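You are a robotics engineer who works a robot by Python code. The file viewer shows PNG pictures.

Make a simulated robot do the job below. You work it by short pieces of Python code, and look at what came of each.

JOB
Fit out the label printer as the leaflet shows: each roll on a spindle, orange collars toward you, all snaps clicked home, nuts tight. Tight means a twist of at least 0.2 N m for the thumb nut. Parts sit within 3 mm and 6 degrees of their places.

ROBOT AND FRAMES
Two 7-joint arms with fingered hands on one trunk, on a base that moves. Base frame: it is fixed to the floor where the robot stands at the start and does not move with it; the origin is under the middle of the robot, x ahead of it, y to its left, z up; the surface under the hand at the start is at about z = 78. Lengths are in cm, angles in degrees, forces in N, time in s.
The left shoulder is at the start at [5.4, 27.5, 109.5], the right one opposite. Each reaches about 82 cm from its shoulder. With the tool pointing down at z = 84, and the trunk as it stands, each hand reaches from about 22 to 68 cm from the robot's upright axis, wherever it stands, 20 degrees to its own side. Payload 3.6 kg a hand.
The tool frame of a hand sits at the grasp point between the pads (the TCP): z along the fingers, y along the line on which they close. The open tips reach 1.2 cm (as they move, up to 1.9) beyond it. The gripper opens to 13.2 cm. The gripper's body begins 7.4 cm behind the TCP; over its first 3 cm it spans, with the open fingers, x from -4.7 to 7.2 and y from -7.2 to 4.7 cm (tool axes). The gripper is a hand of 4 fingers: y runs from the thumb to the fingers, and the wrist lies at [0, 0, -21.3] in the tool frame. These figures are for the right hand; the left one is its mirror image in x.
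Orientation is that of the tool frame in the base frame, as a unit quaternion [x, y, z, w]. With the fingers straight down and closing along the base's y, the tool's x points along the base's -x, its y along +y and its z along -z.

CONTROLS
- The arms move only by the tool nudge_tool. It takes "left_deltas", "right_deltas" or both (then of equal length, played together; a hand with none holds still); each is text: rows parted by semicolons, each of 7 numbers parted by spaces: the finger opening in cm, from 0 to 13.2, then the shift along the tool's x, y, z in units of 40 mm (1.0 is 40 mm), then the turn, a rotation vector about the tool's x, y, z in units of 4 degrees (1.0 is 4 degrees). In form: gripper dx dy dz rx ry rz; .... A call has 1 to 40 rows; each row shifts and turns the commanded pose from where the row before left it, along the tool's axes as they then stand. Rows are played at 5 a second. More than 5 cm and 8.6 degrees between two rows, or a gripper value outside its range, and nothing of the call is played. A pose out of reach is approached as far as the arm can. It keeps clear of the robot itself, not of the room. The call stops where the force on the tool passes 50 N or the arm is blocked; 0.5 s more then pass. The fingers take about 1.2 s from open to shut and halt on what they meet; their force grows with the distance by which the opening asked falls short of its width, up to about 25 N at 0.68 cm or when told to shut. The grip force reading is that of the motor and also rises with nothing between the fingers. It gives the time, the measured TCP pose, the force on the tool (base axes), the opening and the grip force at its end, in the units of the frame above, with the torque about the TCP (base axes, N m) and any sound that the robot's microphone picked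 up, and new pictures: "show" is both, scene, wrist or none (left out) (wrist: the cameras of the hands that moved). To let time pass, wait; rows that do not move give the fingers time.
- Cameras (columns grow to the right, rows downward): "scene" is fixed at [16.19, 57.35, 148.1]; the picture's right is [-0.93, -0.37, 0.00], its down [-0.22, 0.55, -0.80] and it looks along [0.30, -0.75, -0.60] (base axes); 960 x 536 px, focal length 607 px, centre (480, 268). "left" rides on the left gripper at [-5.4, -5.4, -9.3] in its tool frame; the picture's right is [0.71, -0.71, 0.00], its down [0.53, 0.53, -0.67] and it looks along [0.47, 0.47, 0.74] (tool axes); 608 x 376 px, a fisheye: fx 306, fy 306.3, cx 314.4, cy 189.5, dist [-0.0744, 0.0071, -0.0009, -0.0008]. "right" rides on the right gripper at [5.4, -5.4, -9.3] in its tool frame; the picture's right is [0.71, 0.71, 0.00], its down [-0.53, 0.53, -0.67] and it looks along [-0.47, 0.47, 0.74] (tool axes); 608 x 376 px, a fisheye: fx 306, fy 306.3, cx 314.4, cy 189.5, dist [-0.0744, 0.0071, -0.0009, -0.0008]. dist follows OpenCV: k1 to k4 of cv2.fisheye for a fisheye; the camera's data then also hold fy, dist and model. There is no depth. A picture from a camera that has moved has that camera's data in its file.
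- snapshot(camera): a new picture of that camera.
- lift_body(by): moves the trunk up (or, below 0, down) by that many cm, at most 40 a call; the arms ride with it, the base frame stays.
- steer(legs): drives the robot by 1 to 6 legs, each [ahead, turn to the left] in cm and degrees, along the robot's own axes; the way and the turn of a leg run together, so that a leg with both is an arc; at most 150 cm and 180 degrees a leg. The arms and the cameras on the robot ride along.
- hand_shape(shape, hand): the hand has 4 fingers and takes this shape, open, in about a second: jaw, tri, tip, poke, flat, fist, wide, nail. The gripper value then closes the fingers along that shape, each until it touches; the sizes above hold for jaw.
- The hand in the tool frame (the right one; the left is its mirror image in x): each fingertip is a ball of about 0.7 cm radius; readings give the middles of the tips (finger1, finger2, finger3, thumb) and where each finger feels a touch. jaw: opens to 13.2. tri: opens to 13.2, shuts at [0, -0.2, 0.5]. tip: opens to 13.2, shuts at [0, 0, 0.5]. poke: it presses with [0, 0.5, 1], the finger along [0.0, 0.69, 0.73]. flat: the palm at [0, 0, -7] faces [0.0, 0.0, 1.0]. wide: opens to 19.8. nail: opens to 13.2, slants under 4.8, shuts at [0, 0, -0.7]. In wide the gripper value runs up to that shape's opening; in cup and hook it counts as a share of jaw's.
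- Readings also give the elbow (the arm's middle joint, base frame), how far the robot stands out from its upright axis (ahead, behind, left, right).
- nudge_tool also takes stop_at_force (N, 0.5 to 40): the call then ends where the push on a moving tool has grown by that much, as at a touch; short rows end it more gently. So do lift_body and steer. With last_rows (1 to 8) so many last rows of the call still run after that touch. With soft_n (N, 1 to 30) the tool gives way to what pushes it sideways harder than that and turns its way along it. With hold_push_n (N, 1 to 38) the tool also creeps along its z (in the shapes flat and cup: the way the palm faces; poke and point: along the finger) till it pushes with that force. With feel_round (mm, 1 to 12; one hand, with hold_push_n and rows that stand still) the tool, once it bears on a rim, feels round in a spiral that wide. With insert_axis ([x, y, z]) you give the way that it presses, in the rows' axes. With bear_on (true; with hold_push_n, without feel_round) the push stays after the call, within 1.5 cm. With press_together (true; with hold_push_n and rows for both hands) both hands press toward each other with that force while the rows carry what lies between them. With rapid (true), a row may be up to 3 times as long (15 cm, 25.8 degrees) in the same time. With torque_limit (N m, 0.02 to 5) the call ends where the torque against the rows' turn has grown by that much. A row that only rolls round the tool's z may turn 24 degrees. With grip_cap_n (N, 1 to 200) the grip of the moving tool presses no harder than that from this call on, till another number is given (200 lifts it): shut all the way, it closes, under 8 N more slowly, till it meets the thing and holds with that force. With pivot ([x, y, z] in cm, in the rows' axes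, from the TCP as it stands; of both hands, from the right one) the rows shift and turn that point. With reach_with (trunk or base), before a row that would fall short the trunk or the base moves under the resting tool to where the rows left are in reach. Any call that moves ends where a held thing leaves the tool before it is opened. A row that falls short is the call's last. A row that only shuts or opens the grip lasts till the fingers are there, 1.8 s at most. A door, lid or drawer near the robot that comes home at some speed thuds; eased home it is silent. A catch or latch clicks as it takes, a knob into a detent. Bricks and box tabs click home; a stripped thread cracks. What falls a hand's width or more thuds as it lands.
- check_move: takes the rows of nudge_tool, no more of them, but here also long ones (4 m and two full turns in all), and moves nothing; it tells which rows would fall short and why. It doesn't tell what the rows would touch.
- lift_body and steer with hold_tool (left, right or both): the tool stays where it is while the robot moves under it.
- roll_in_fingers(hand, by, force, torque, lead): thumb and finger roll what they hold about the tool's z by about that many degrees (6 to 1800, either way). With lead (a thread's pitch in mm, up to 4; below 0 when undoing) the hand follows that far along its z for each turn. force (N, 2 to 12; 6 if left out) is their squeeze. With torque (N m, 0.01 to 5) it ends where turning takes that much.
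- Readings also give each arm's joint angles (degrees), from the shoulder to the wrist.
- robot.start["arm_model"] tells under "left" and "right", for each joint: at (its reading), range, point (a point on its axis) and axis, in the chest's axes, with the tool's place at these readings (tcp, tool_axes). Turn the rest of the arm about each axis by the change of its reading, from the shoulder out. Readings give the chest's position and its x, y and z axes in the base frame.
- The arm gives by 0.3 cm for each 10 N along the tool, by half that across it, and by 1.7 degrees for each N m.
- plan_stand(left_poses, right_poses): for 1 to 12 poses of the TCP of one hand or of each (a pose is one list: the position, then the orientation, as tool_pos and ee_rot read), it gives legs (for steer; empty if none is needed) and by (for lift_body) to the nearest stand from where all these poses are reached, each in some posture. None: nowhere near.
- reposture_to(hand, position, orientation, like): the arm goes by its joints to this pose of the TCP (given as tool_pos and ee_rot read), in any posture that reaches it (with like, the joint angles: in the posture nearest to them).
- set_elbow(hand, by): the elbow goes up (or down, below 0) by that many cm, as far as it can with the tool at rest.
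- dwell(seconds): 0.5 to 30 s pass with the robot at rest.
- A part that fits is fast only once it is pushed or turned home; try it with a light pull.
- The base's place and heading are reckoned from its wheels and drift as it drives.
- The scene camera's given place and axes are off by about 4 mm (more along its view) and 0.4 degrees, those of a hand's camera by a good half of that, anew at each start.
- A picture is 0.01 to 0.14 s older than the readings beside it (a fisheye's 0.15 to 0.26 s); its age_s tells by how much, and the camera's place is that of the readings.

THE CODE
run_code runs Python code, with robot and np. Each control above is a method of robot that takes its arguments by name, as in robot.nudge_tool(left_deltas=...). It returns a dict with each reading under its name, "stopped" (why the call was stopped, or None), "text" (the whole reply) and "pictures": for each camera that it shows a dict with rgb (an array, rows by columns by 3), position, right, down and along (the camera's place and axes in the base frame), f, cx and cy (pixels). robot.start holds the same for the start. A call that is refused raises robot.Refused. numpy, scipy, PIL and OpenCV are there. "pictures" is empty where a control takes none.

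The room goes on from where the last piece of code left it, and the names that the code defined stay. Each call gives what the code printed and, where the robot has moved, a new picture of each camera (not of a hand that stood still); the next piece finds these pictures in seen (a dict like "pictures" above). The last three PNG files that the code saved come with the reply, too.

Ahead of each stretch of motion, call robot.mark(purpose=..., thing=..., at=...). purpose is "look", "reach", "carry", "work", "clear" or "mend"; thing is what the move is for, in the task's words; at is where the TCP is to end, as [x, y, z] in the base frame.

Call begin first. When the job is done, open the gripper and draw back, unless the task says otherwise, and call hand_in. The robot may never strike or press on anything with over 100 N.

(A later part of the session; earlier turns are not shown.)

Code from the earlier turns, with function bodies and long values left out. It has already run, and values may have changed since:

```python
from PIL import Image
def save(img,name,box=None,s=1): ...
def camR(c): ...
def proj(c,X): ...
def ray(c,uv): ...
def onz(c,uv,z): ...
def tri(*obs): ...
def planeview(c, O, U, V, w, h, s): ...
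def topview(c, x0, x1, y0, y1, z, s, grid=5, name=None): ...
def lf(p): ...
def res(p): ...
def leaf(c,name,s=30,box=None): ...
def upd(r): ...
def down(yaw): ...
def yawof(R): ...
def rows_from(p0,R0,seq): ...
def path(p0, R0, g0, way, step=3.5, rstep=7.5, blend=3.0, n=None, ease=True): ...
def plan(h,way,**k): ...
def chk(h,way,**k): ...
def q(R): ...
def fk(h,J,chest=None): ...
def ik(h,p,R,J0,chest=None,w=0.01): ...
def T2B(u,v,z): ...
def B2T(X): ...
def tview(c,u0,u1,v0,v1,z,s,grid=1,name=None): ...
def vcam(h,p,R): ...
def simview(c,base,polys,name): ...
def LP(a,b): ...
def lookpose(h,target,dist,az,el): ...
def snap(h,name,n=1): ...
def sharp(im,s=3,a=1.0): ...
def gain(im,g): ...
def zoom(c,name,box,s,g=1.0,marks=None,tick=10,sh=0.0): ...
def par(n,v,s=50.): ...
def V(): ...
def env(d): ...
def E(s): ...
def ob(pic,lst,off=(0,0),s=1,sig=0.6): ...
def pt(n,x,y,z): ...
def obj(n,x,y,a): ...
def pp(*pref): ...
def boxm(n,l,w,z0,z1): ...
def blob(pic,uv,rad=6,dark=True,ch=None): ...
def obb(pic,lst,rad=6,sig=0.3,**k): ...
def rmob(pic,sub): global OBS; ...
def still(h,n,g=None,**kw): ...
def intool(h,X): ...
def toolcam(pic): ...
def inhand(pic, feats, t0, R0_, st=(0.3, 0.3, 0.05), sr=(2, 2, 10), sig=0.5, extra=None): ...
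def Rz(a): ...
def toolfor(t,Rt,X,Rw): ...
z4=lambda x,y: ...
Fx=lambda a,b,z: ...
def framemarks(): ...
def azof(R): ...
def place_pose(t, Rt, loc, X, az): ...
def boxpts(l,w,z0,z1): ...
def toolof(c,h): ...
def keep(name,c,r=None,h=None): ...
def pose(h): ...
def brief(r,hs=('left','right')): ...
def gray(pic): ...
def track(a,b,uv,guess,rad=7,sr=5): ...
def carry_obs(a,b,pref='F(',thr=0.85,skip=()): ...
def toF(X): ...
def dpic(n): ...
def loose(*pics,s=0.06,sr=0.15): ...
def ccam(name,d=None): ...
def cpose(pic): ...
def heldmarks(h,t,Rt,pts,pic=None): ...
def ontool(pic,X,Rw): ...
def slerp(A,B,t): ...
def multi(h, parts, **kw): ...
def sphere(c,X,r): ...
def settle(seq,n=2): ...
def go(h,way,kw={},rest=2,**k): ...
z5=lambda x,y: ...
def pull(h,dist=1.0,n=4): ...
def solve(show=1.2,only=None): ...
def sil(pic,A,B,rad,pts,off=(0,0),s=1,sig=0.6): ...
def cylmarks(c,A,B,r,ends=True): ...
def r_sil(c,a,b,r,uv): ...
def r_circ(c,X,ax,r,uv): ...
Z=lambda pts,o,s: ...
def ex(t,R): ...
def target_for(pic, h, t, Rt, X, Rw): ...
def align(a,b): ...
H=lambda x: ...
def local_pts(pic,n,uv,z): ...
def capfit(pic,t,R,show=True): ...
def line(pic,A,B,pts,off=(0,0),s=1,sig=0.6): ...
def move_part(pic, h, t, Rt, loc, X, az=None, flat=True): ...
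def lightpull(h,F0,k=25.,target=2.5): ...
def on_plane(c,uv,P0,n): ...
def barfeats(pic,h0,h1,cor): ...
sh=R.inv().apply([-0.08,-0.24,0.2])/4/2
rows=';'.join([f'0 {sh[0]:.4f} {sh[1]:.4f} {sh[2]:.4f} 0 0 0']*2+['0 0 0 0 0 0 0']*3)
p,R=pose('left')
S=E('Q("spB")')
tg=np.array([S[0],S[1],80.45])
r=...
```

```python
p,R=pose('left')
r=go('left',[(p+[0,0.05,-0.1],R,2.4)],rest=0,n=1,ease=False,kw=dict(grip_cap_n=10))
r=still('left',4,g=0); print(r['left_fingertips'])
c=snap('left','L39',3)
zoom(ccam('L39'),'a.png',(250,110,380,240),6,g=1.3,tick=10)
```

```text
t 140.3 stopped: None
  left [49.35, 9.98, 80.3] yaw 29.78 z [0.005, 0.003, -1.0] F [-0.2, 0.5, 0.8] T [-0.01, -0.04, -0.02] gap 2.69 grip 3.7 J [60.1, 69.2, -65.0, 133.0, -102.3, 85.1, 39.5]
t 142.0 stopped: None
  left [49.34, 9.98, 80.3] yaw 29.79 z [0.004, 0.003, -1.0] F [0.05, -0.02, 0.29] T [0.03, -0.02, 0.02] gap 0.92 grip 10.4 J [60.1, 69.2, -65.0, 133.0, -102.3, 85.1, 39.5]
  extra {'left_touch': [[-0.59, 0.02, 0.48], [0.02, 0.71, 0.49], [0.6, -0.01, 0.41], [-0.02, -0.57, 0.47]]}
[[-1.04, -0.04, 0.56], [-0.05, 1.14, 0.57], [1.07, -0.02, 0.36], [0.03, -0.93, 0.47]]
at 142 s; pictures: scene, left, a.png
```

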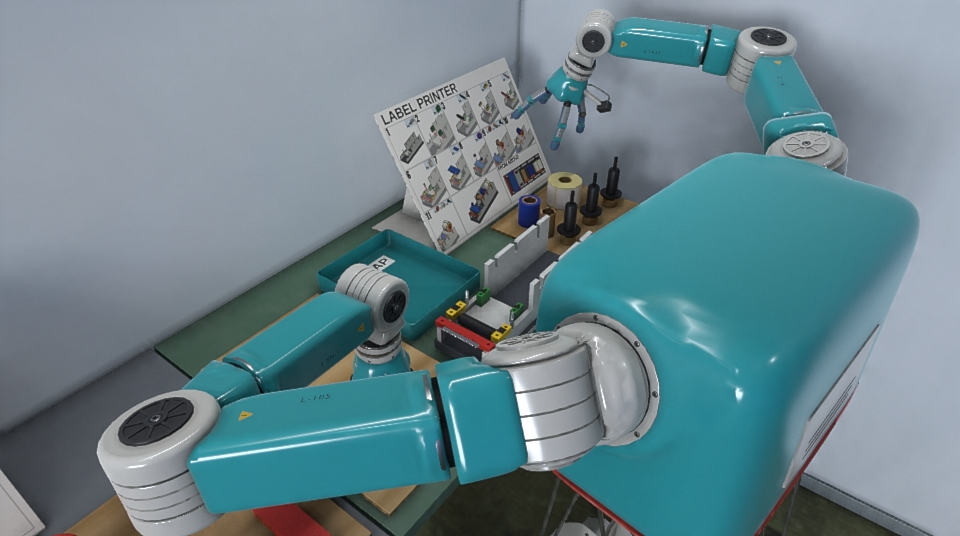

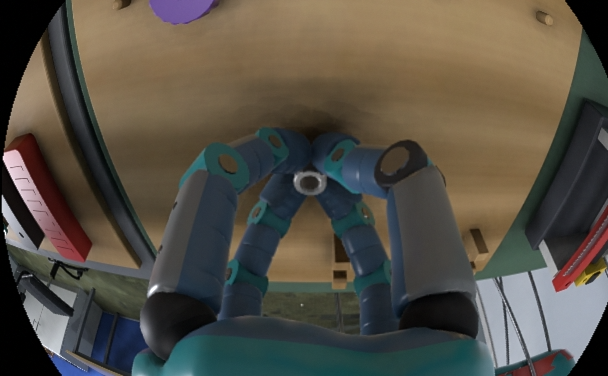

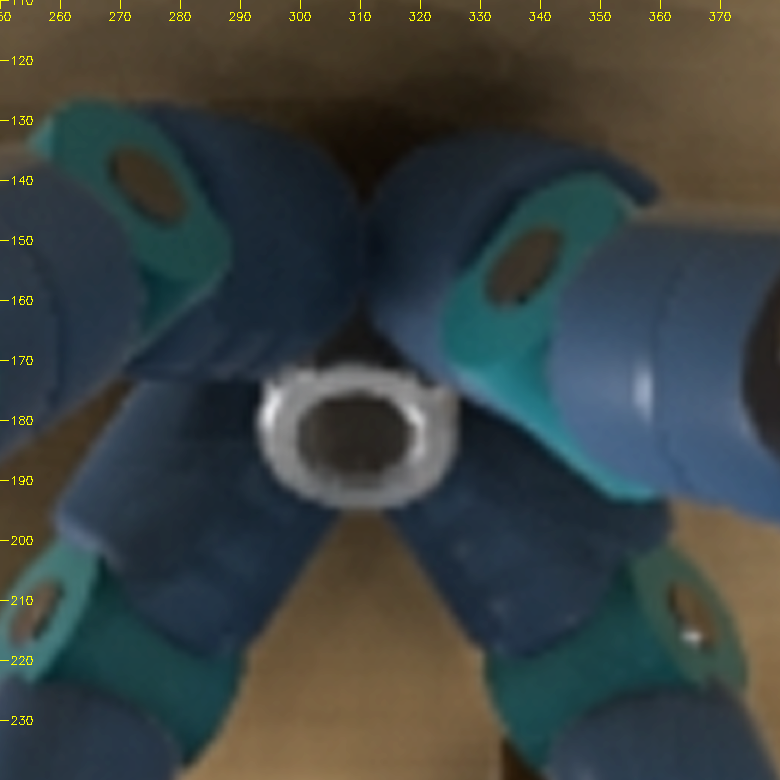

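```python
def toolpt(pic,uv,z):
    c=toolcam(pic); return on_plane(c,uv,np.array([0,0,z]),np.array([0,0,1.]))
p,R=cpose('L39'); zt_=p[2]-80.29
ts=toolpt('L39',(309.6,182.6),zt_); print(ts)
X=Fx('-(wi+wo)/2','bS',86.2+1.47); Rt_=down(30); pt_=X-Rt_.apply(ts); print(pt_)
robot.mark(purpose='carry',thing='white spacer',at=(pt_-[0,0,2.4]).round(1).tolist())
p,R=pose('left')
r=go('left',[(p+[0,0,3.0],R),((43.5,-1.0,88.8),Rt_),(pt_+[0,0,0.8],Rt_),(pt_,Rt_)],rest=4,step=3.0,blend=2.5)
c=snap('left','L40',3)
zoom(ccam('L40'),'a.png',(180,10,520,260),3.3,g=1.3,marks=framemarks(),tick=20)
```

```text
[0.09 0.12 0.01]
[ 38.19 -11.01  87.68]
t 145.3 stopped: None
  left [38.13, -10.9, 87.8] yaw 30.25 z [-0.004, -0.008, -1.0] F [-0.23, 0.08, -0.03] T [0.03, 0.0, 0.03] gap 0.92 grip 9.7 J [84.6, 26.7, -67.6, 116.4, -93.6, 95.6, 69.1]
  extra {'left_touch': [[-0.63, 0.03, 0.46], [-0.08, 0.67, 0.53], [0.55, -0.06, 0.4], [0.01, -0.57, 0.51]]}
at 145 s; pictures: scene, left, a.png
```

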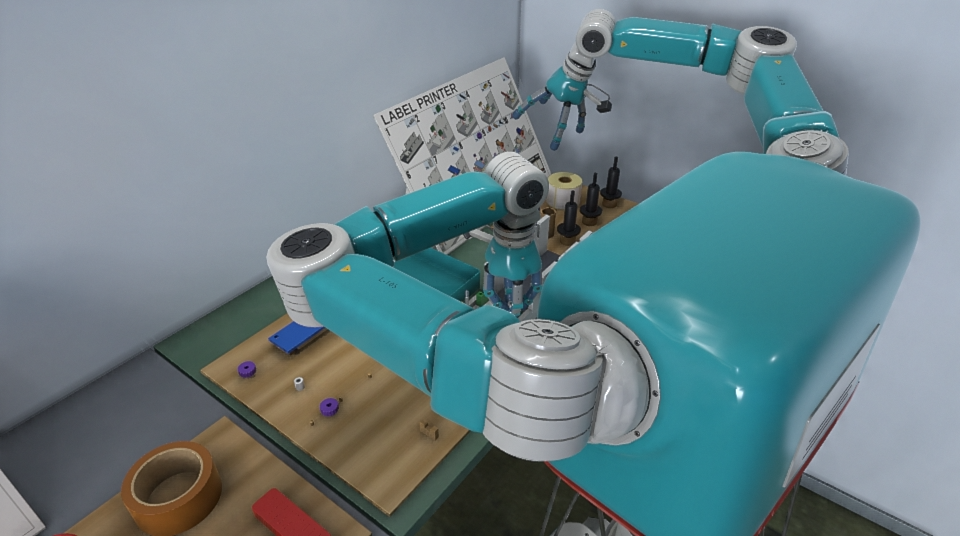

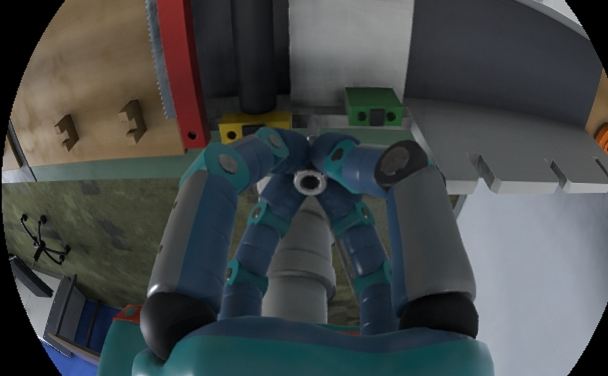

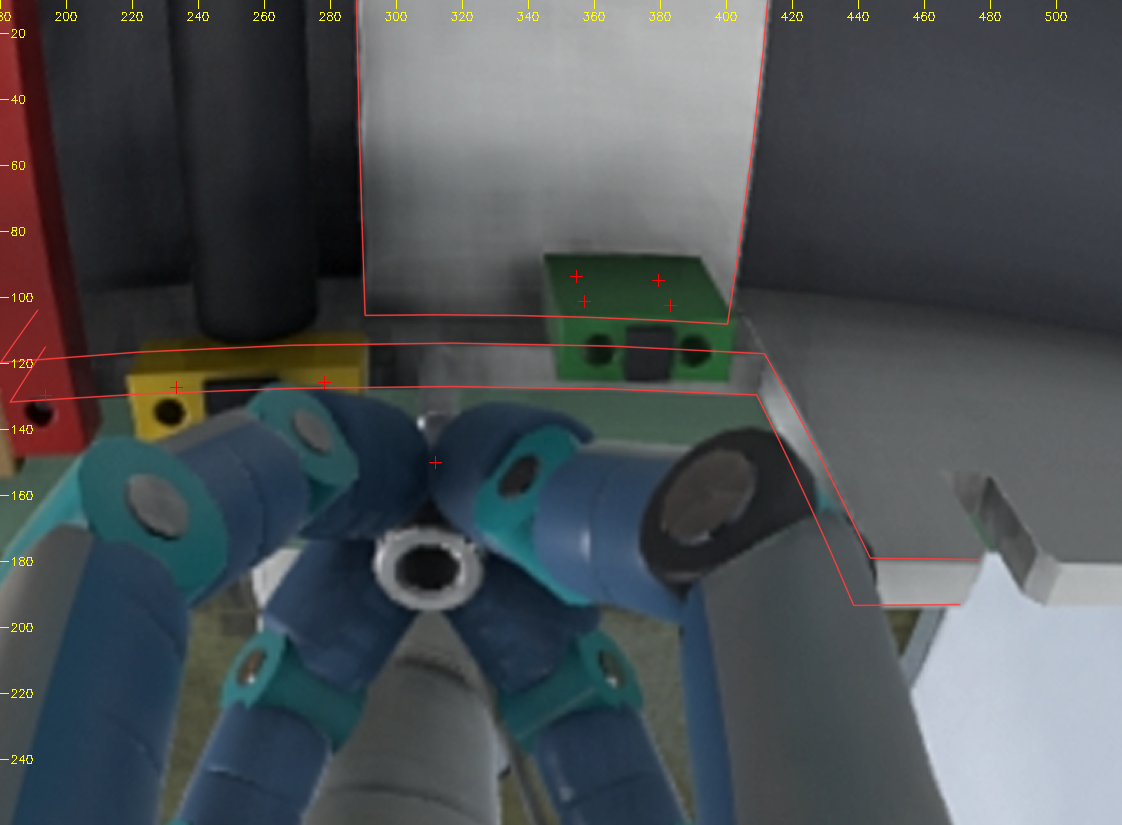

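```python
loose('L40')
obb('L40',[('F(-(wi+wo)/2,bY0,zl+yh+yAz)',(231.3,134.8)),('F(gBa,gBb+gb,zd+gh+gBz)',(361.5,115.8)),('F(gBa,gBb-gb,zd+gh+gBz)',(390.5,116.3))],rad=5)
zoom(ccam('L40'),'a.png',(430,130,608,215),6.5,g=1.2,marks=[Fx(a,b+s,z) for a in ('-wi','-wo') for b,z in (('bs1','zs1'),('bs2','zs2'),('bs3','zs3')) for s in ('+sw','-sw')],tick=10)
zoom(ccam('L40'),'b.png',(270,115,350,200),9,g=1.5,tick=10)
```

```text
F(-(wi+wo)/2,bY0,zl+yh+yAz) [231.26 134.88] dia cm 0.39
F(gBa,gBb+gb,zd+gh+gBz) [361.77 116.01] dia cm 0.35
F(gBa,gBb-gb,zd+gh+gBz) [390.27 116.18] dia cm 0.37
at 145 s; pictures: a.png, b.png
```

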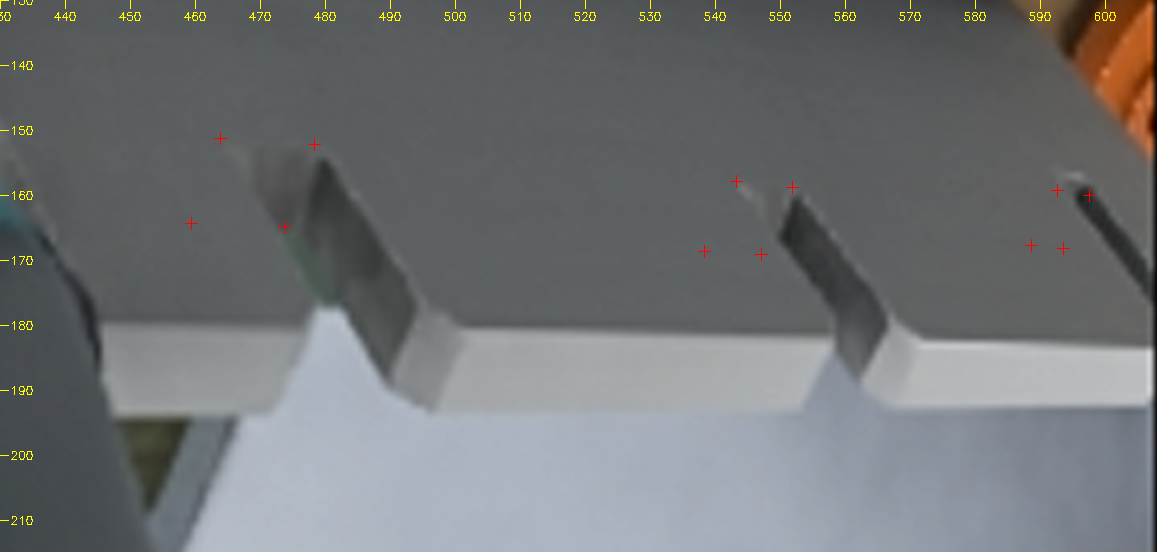

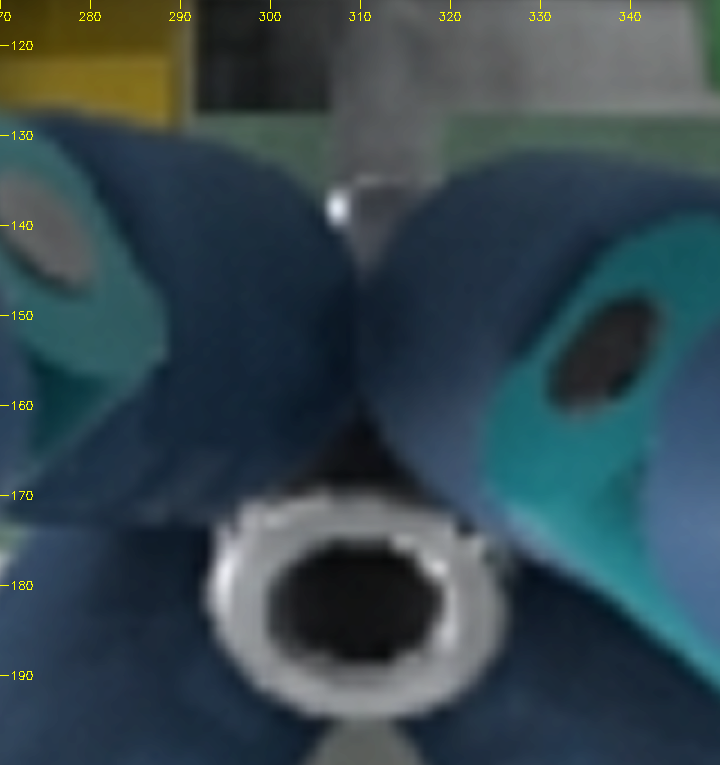

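```python
par('ch',0.3,0.3)
ob('L40',[('F(-wi,bs1-sw,zs1)',(326,156)),('F(-wi,bs1+sw,zs1)',(228,148)),('F(-wi,bs2-sw,zs2)',(797,192)),('F(-wi,bs2+sw,zs2)',(738,186)),('F(-wi,bs3-sw,zs3)',(1080,178)),('F(-wi,bs3+sw,zs3)',(1055,175)),
 ('F(-wi,bs1-sw-ch,zt)',(465,328)),('F(-wo,bs1-sw-ch,zt)',(432,412)),('F(-wi,bs1+sw+ch,zt)',(305,326)),('F(-wo,bs1+sw+ch,zt)',(272,413)),
 ('F(-wi,bs2-sw-ch,zt)',(922,340)),('F(-wo,bs2-sw-ch,zt)',(888,408)),('F(-wi,bs2+sw+ch,zt)',(836,338)),('F(-wo,bs2+sw+ch,zt)',(803,410))],off=(430,130),s=6.5,sig=0.8)
ob('L40',[('F(-wi,bD1,zd)',(401,108))],sig=1.2)
solve(only=['L40_','bs','zs','sw','ch'],show=1.5)
pp('L40_','bs','zs','sw','ch')
c=ccam('L40')
print('stud',proj(c,Fx('-(wi+wo)/2','bS',83.3)),proj(c,Fx('-(wi+wo)/2','bS',84.3)))
ts=toolpt('L40',(309.7,182.0),0.01); p,R=cpose('L40'); print(ts,toF(p+R.apply(ts)),toF(p+R.apply(ts)-[0,0,1.47]), R.apply([0,0,1]))
```

```text
rms 0.41 n 498
    L1 F(-(wi+wo)/2,bY0,zwp) [-0.1  1.5]
    L13 F(-wi,bD0,zd) [-1.3  2.4]
    L13 F(wi,bT,zl) [ 1.4 -0.8]
    L14 F(-(wi+wo)/2,bY1,zl) [ 0.3 -1.6]
    L19 O("rb",-(wi+wo)/2,0,zB+rh) [-1.7  0.1]
    L40 F(gBa,gBb+gb,zd+gh+gBz) [ 0.1 -0.9]
    L5 F(wi,bD1,zd) [-1.8 -0.1]
    L5 F(-wi,bD0,zd) [ 1.  -1.3]
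    L8 F(gAa,gAb+gb,zd+gh+gAz) [1.2 1.1]
    R0 F(-(wi+wo)/2,bY0,zwp) [0.4 1.7]
bs1=-4.79±0.01; bs2=-10.78±0.02; bs3=-18.10±0.19; sw=0.45±0.01; zs1=86.02±0.01; zs2=86.06±0.02; zs3=85.12±0.09; L40_dx=0.03±0.02; L40_wx=-0.05±0.11; L40_dy=0.05±0.01; L40_wy=-0.04±0.14; L40_dz=-0.07±0.02; L40_wz=-0.03±0.09; ch=0.28±0.02
stud [312.93 124.99] [313.05 135.2 ]
[0.07 0.1  0.01] [-4.59  3.14 87.73] [-4.59  3.14 86.26] [-0.   -0.01 -1.  ]
at 145 s; pictures: none, as the robot has not moved
```

```python
def shift_to(pic,h,tloc,X):
    pc,Rc=cpose(pic); p,R=pose(h); return p+(np.array(X)-(pc+Rc.apply(tloc))),R
tb_=ts+[0,0,1.47]
p1,R=shift_to('L40','left',tb_,Fx('-(wi+wo)/2','bS',86.05))
robot.mark(purpose='carry',thing='white spacer',at=(p1-[0,0,2.2]).round(1).tolist())
r=go('left',[(p1,R)],rest=2,n=1,ease=False)
c=snap('left','L41',2); loose('L41'); carry_obs('L40','L41'); solve(only=['L41_'],show=9)
p,R=cpose('L41'); print(toF(p+R.apply(tb_)))
```

```text
t 146.0 stopped: None
  left [38.28, -11.13, 87.5] yaw 30.32 z [-0.003, -0.009, -1.0] F [-0.27, -0.22, 0.18] T [-0.01, 0.0, -0.01] gap 0.92 grip 9.7 J [84.5, 26.4, -67.8, 116.0, -93.8, 95.5, 68.9]
  extra {'left_touch': [[-0.63, -0.04, 0.51], [0.02, 0.65, 0.52], [0.62, 0.03, 0.44], [-0.06, -0.64, 0.55]]}
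tracked 16
rms 0.41 n 514
[-4.53  2.97 86.06]
at 146 s; pictures: scene
```

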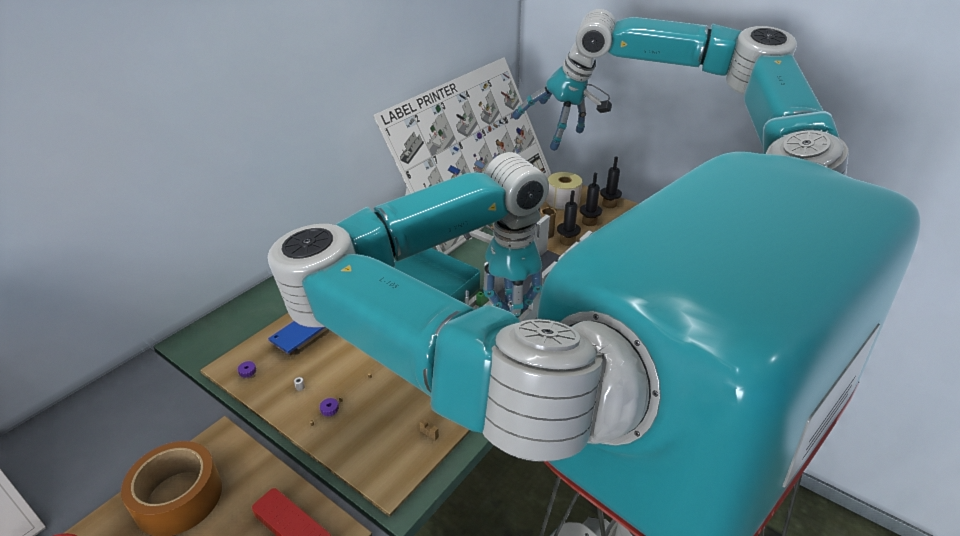

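```python
p,R=pose('left')
r=go('left',[(p-[0,0,2.2],R)],rest=2,n=6,ease=False,kw=dict(stop_at_force=3))
c=snap('left','L42',2)
zoom(ccam('L42'),'a.png',(230,100,400,230),6,g=1.4,tick=10)
```

```text
t 147.7 stopped: stopped in row 6 (left hand): the force on the tool changed by as much as was asked; the commanded pose now lies on the row's line, as far along as the tool got
  left [38.18, -11.05, 85.92] yaw 30.27 z [-0.003, -0.006, -1.0] F [-2.7, 2.0, -0.9] T [0.0, -0.01, -0.01] gap 0.92 grip 10.2 J [83.0, 26.1, -69.5, 115.8, -95.9, 94.4, 68.5]
  extra {'left_touch': [[-0.44, 0.04, 0.52], [0.0, 0.67, 0.49], [0.68, -0.04, 0.41], [0.03, -0.62, 0.48]], 'stopped in row 6 (left hand)': "the force on the tool changed by as much as was asked; the commanded pose now lies on the row's line, as far along as the tool got"}
at 148 s; pictures: scene, left, a.png
```

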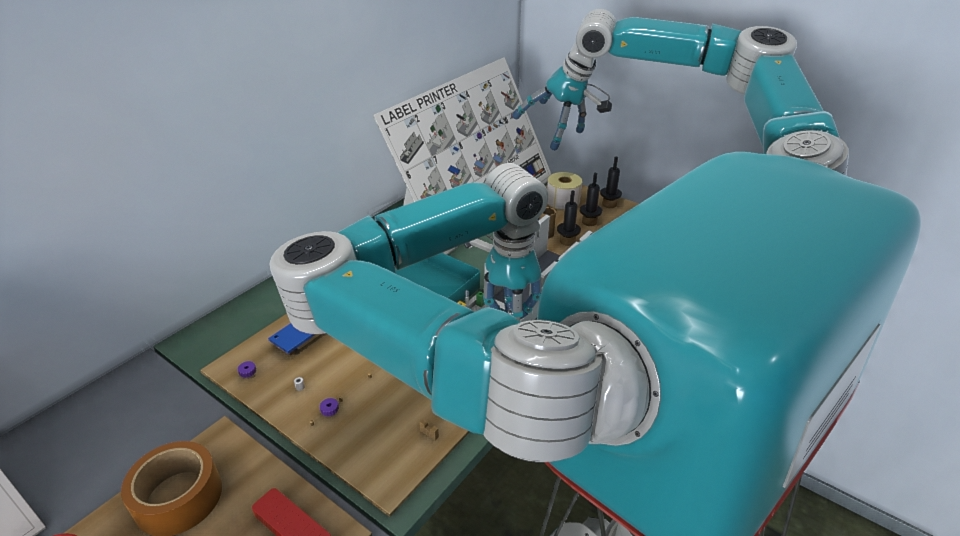

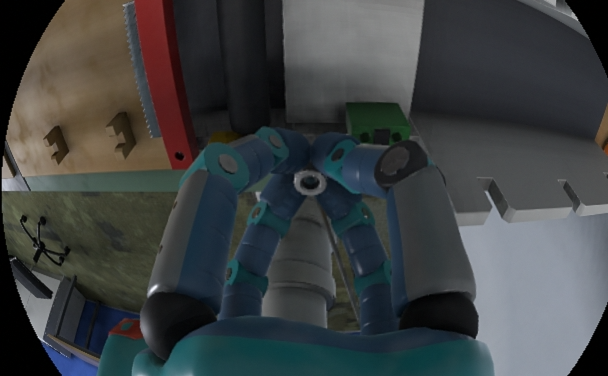

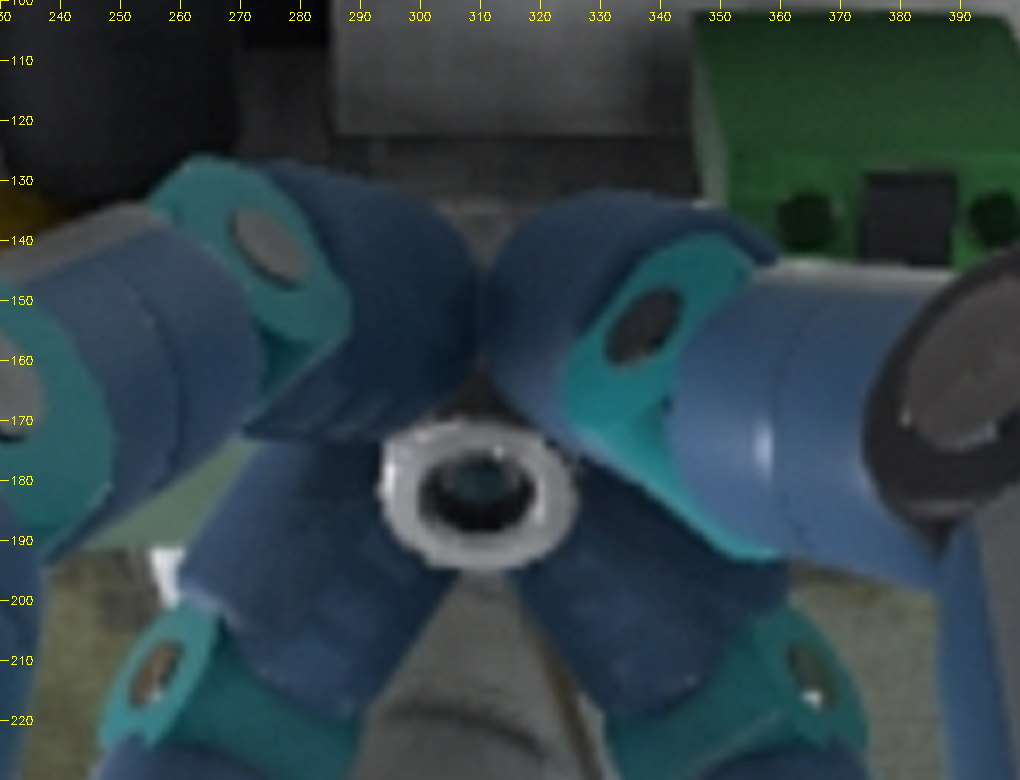

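```python
p,R=pose('left')
r=go('left',[(p+[-0.04,0.03,-0.6],R)],rest=0,n=2,ease=False)
robot.mark(purpose='clear',thing='white spacer',at=[38.2,-11.0,88.5])
r=still('left',1,g=2.6)
S=E('Q("spA")'); tg=np.array([S[0],S[1],80.35])
p,R=pose('left')
robot.mark(purpose='reach',thing='second white spacer',at=tg.round(1).tolist())
r=go('left',[(p+[0,0,4.0],down(30),2.8),((60,5.5,87.5),down(30),3.6),((S[0],S[1],84.0),down(30),3.6),(tg,down(30),3.6)],rest=4,step=3.2,blend=1.8)
c=snap('left','L43',3)
zoom(ccam('L43'),'a.png',(230,90,400,260),5,g=1.3,marks=[S,S-[0,0,1.47]],tick=10)
cs=snap('scene','S6',3); zoom(ccam('S6'),'b.png',(420,260,560,370),7,tick=10)
```

```text
t 148.5 stopped: None
  left [38.2, -11.13, 85.61] yaw 30.37 z [-0.004, -0.007, -1.0] F [-1.7, 1.7, 1.3] T [0.05, 0.01, 0.01] gap 0.93 grip 10.0 J [82.5, 25.9, -70.1, 115.7, -96.8, 94.0, 68.6]
  extra {'left_touch': [[-0.64, -0.07, 0.44], [-0.01, 0.68, 0.41], [0.6, 0.05, 0.36], [-0.07, -0.5, 0.47]]}
t 150.0 stopped: None
  left [38.22, -11.09, 85.64] yaw 30.39 z [-0.003, -0.006, -1.0] F [-0.63, 1.73, 1.05] T [-0.03, -0.04, 0.02] gap 2.57 grip 0.1 J [82.5, 26.0, -70.1, 115.8, -96.7, 94.0, 68.6]
  extra {'left_touch': [None, None, None, [0.42, -2.01, 1.04]], 'heard': 'pop'}
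t 154.0 stopped: None
  left [64.77, 9.57, 80.02] yaw 29.79 z [0.0, 0.005, -1.0] F [0.17, -0.01, 1.06] T [-0.01, 0.01, 0.0] gap 3.4 grip 0.0 J [64.2, 63.9, -63.8, 98.9, -97.3, 84.4, 11.1]
at 154 s; pictures: scene, left, a.png, b.png
```

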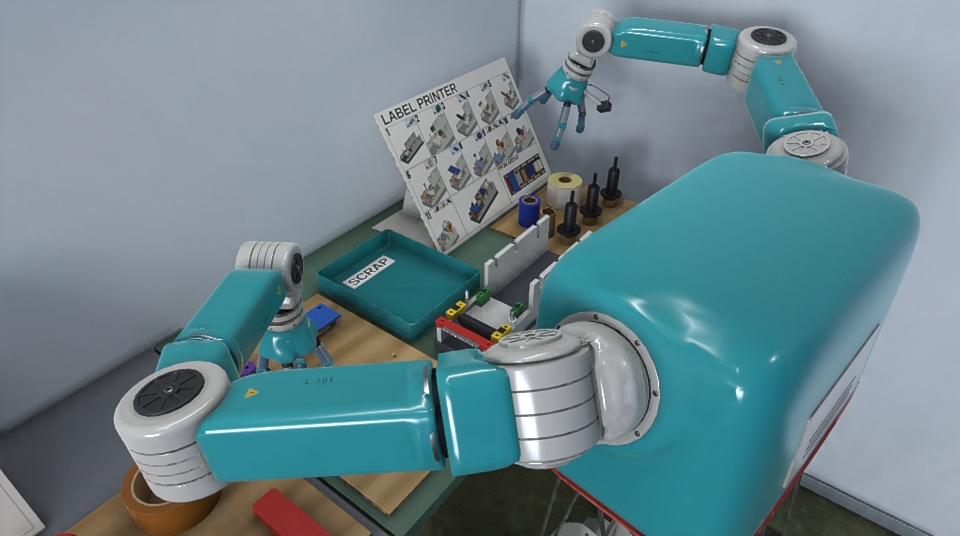

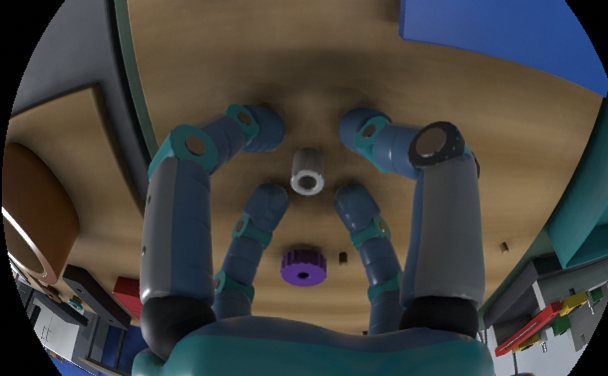

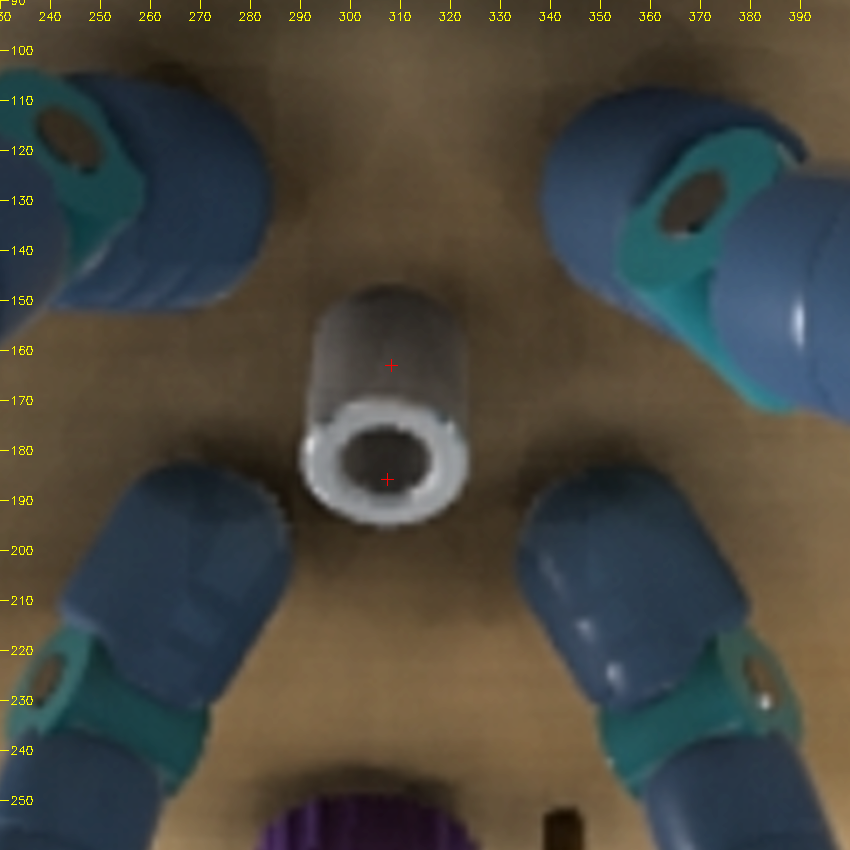

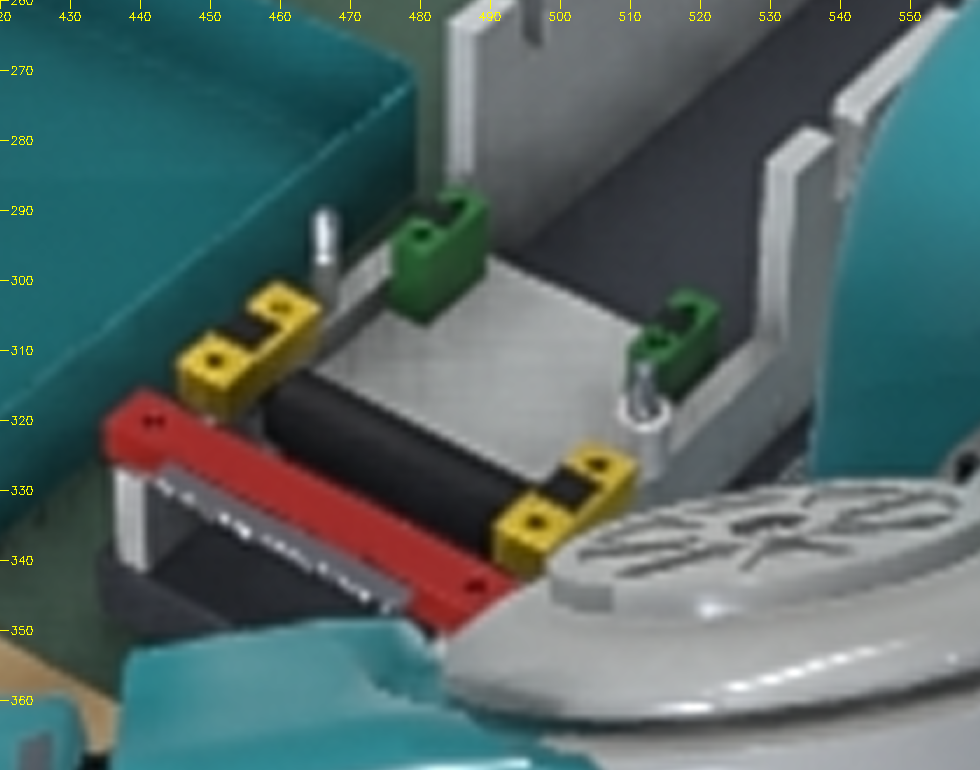

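```python
box=(485,290,535,350)
A=zoom(ccam('S5'),None,box,11,tick=5); B=zoom(ccam('S6'),None,box,11,tick=5)
Image.fromarray(np.hstack([A,B])).save('a.png')
zoom(ccam('L43'),'b.png',(480,250,608,376),8,g=1.5,tick=10)
```

```text
at 154 s; pictures: a.png, b.png
```

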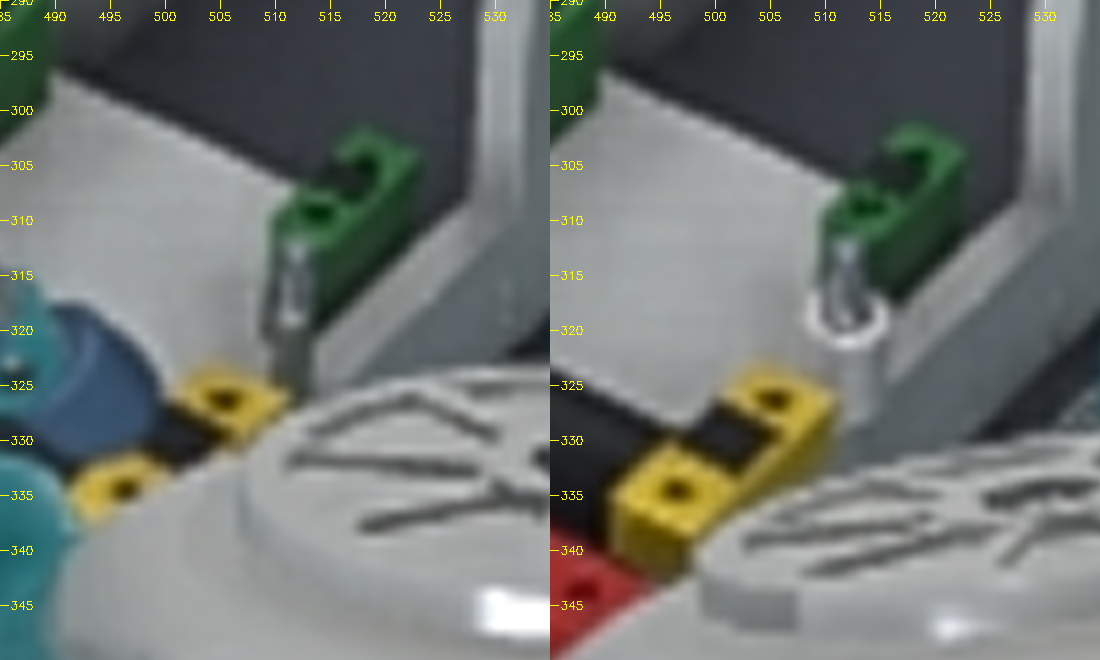

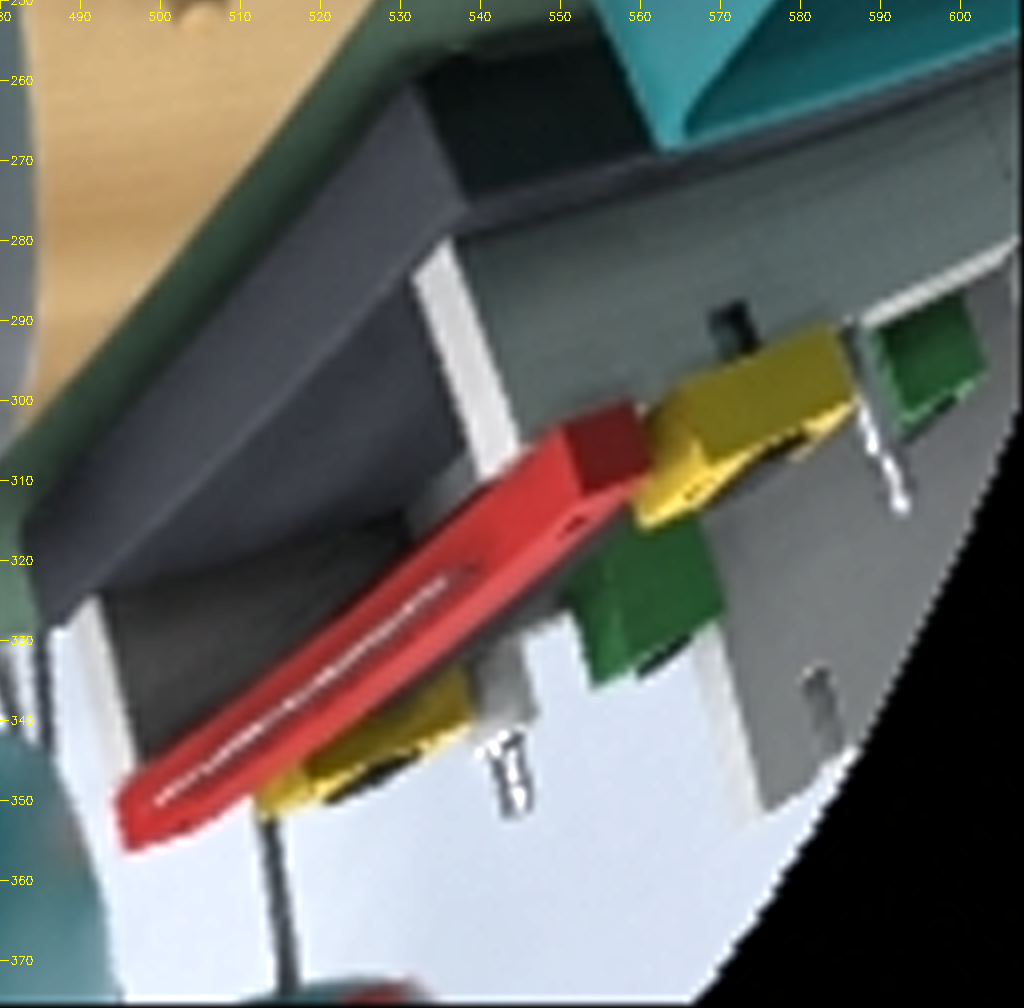

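```python
p,R=pose('left')
r=go('left',[(p+[0,0.08,0.22],R,2.4)],rest=0,n=1,ease=False,kw=dict(grip_cap_n=10))
r=still('left',4,g=0); print(r['left_fingertips'])
c=snap('left','L44',3)
zoom(ccam('L44'),'a.png',(250,110,380,240),6,g=1.3,tick=10)
```

```text
t 154.8 stopped: None
  left [64.8, 9.73, 80.36] yaw 29.74 z [0.002, 0.004, -1.0] F [-0.2, 0.0, 0.9] T [-0.02, -0.03, 0.01] gap 2.45 grip 0.0 J [64.4, 64.1, -63.6, 98.9, -97.1, 84.5, 10.9]
t 156.6 stopped: None
  left [64.78, 9.74, 80.33] yaw 29.77 z [0.001, 0.005, -1.0] F [-0.15, 0.12, 0.3] T [-0.01, 0.01, -0.01] gap 0.98 grip 10.3 J [64.3, 64.1, -63.6, 98.9, -97.1, 84.5, 10.9]
  extra {'left_touch': [[-0.69, -0.02, 0.5], [-0.2, 0.66, 0.55], [0.62, 0.13, 0.51], [0.15, -0.64, 0.52]]}
[[-0.91, -0.02, 0.48], [0.07, 0.95, 0.5], [1.01, 0.02, 0.54], [-0.08, -1.04, 0.5]]
at 157 s; pictures: scene, left, a.png
```

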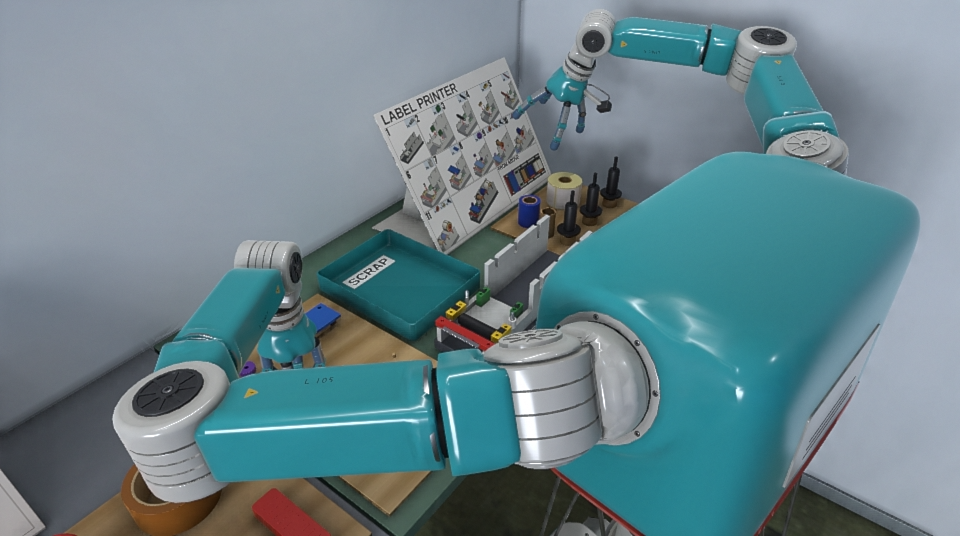

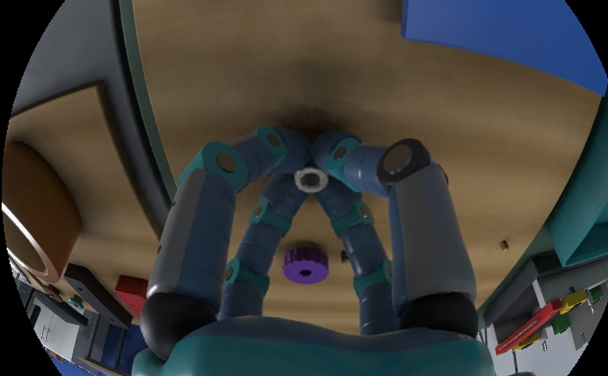

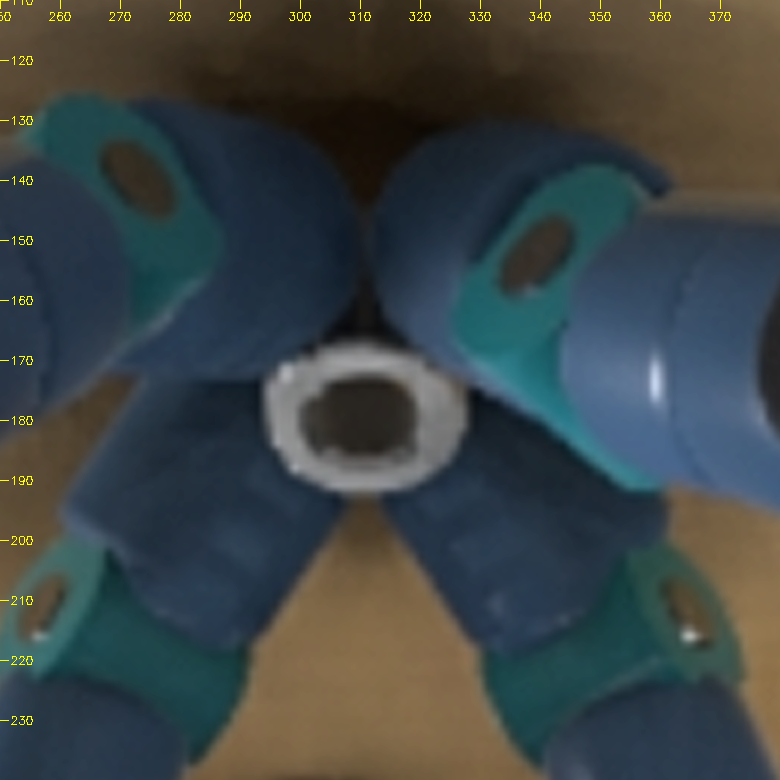

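```python
for z in (-0.1,0,0.07,0.15): print(z,toolpt('L44',(310.7,179.4),z))
ts=toolpt('L44',(310.7,179.4),0.03); tb_=ts+[0,0,1.47]
X=Fx('(wi+wo)/2','bS',86.2); Rt_=down(30); pt_=X-Rt_.apply(tb_); print(pt_)
robot.mark(purpose='carry',thing='second white spacer',at=(pt_-[0,0,1.4]).round(1).tolist())
p,R=pose('left')
r=go('left',[(p+[0,0,3.5],R),((53,-5.0,88.8),Rt_),(pt_+[0,0,0.8],Rt_),(pt_,Rt_)],rest=4,step=3.0,blend=2.5)
c=snap('left','L45',3)
zoom(ccam('L45'),'a.png',(170,60,520,330),3.2,g=1.3,marks=framemarks(),tick=20)
```

```text
-0.1 [-0.06 -0.09 -0.1 ]
0 [-0.   -0.03  0.  ]
0.07 [0.04 0.01 0.07]
0.15 [0.09 0.06 0.15]
[ 46.84 -13.29  87.7 ]
t 160.5 stopped: None
  left [46.65, -13.31, 88.02] yaw 29.83 z [-0.003, -0.006, -1.0] F [0.1, -0.06, 0.03] T [-0.01, 0.0, 0.01] gap 0.98 grip 10.2 J [84.0, 28.9, -65.8, 100.8, -94.5, 96.0, 50.6]
  extra {'left_touch': [[-0.58, -0.1, 0.59], [-0.09, 0.56, 0.56], [0.7, 0.08, 0.53], [0.09, -0.62, 0.47]]}
at 160 s; pictures: scene, left, a.png
```

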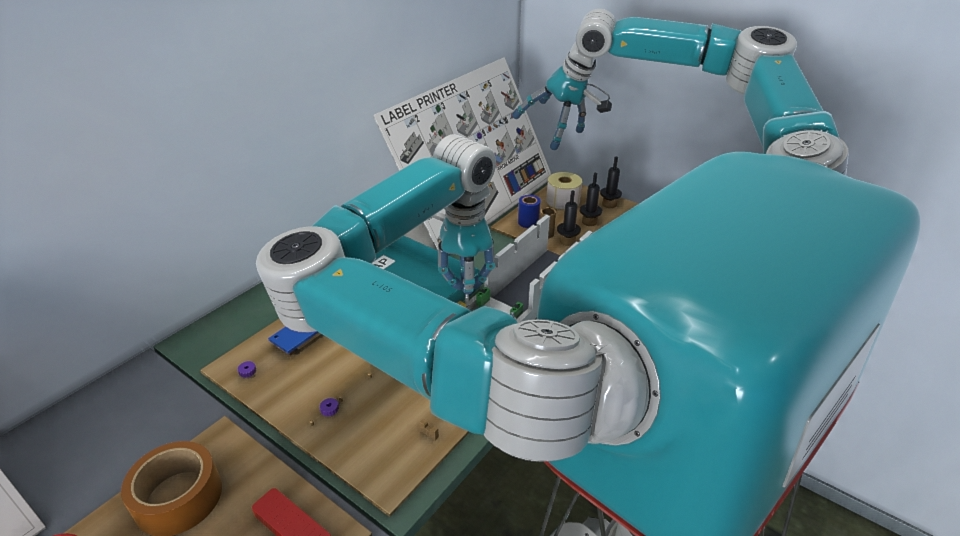

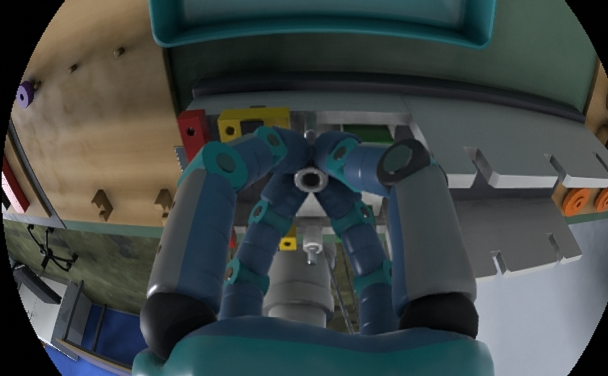

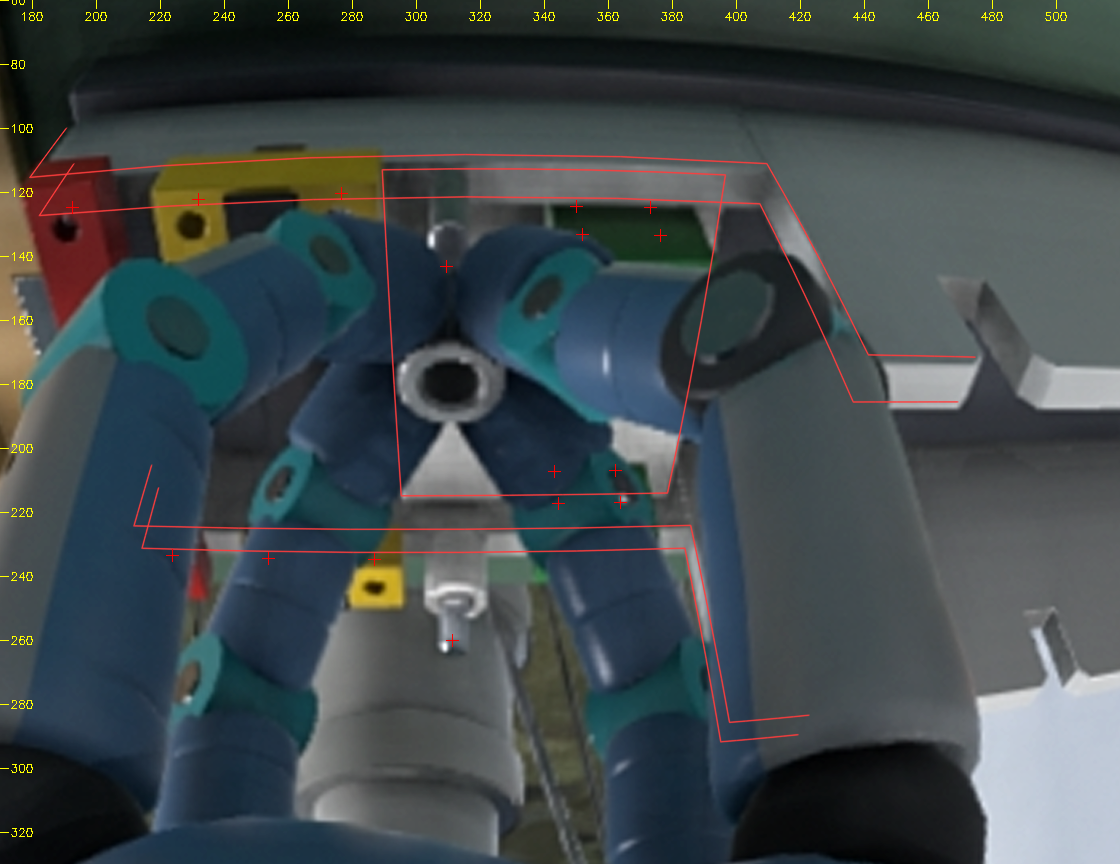

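```python
loose('L45',s=0.1)
obb('L45',[('F((wi+wo)/2,bY0,zl+yh+yBz)',(229.7,130.5)),('F(-(wi+wo)/2,bY1,zl+yh+yAz)',(287,243.5))],rad=5)
zoom(ccam('L45'),'a.png',(430,130,608,290),6,g=1.2,marks=[Fx(a,b+s,z) for a in ('-wi','wo') for b,z in (('bs1','zs1'),('bs2','zs2'),('bs3','zs3')) for s in ('+sw','-sw')],tick=10)
zoom(ccam('L45'),'b.png',(270,95,350,200),9,g=1.5,tick=10)
```

```text
F((wi+wo)/2,bY0,zl+yh+yBz) [229.65 130.49] dia cm 0.40
F(-(wi+wo)/2,bY1,zl+yh+yAz) [286.96 243.57] dia cm 0.35
at 160 s; pictures: a.png, b.png
```

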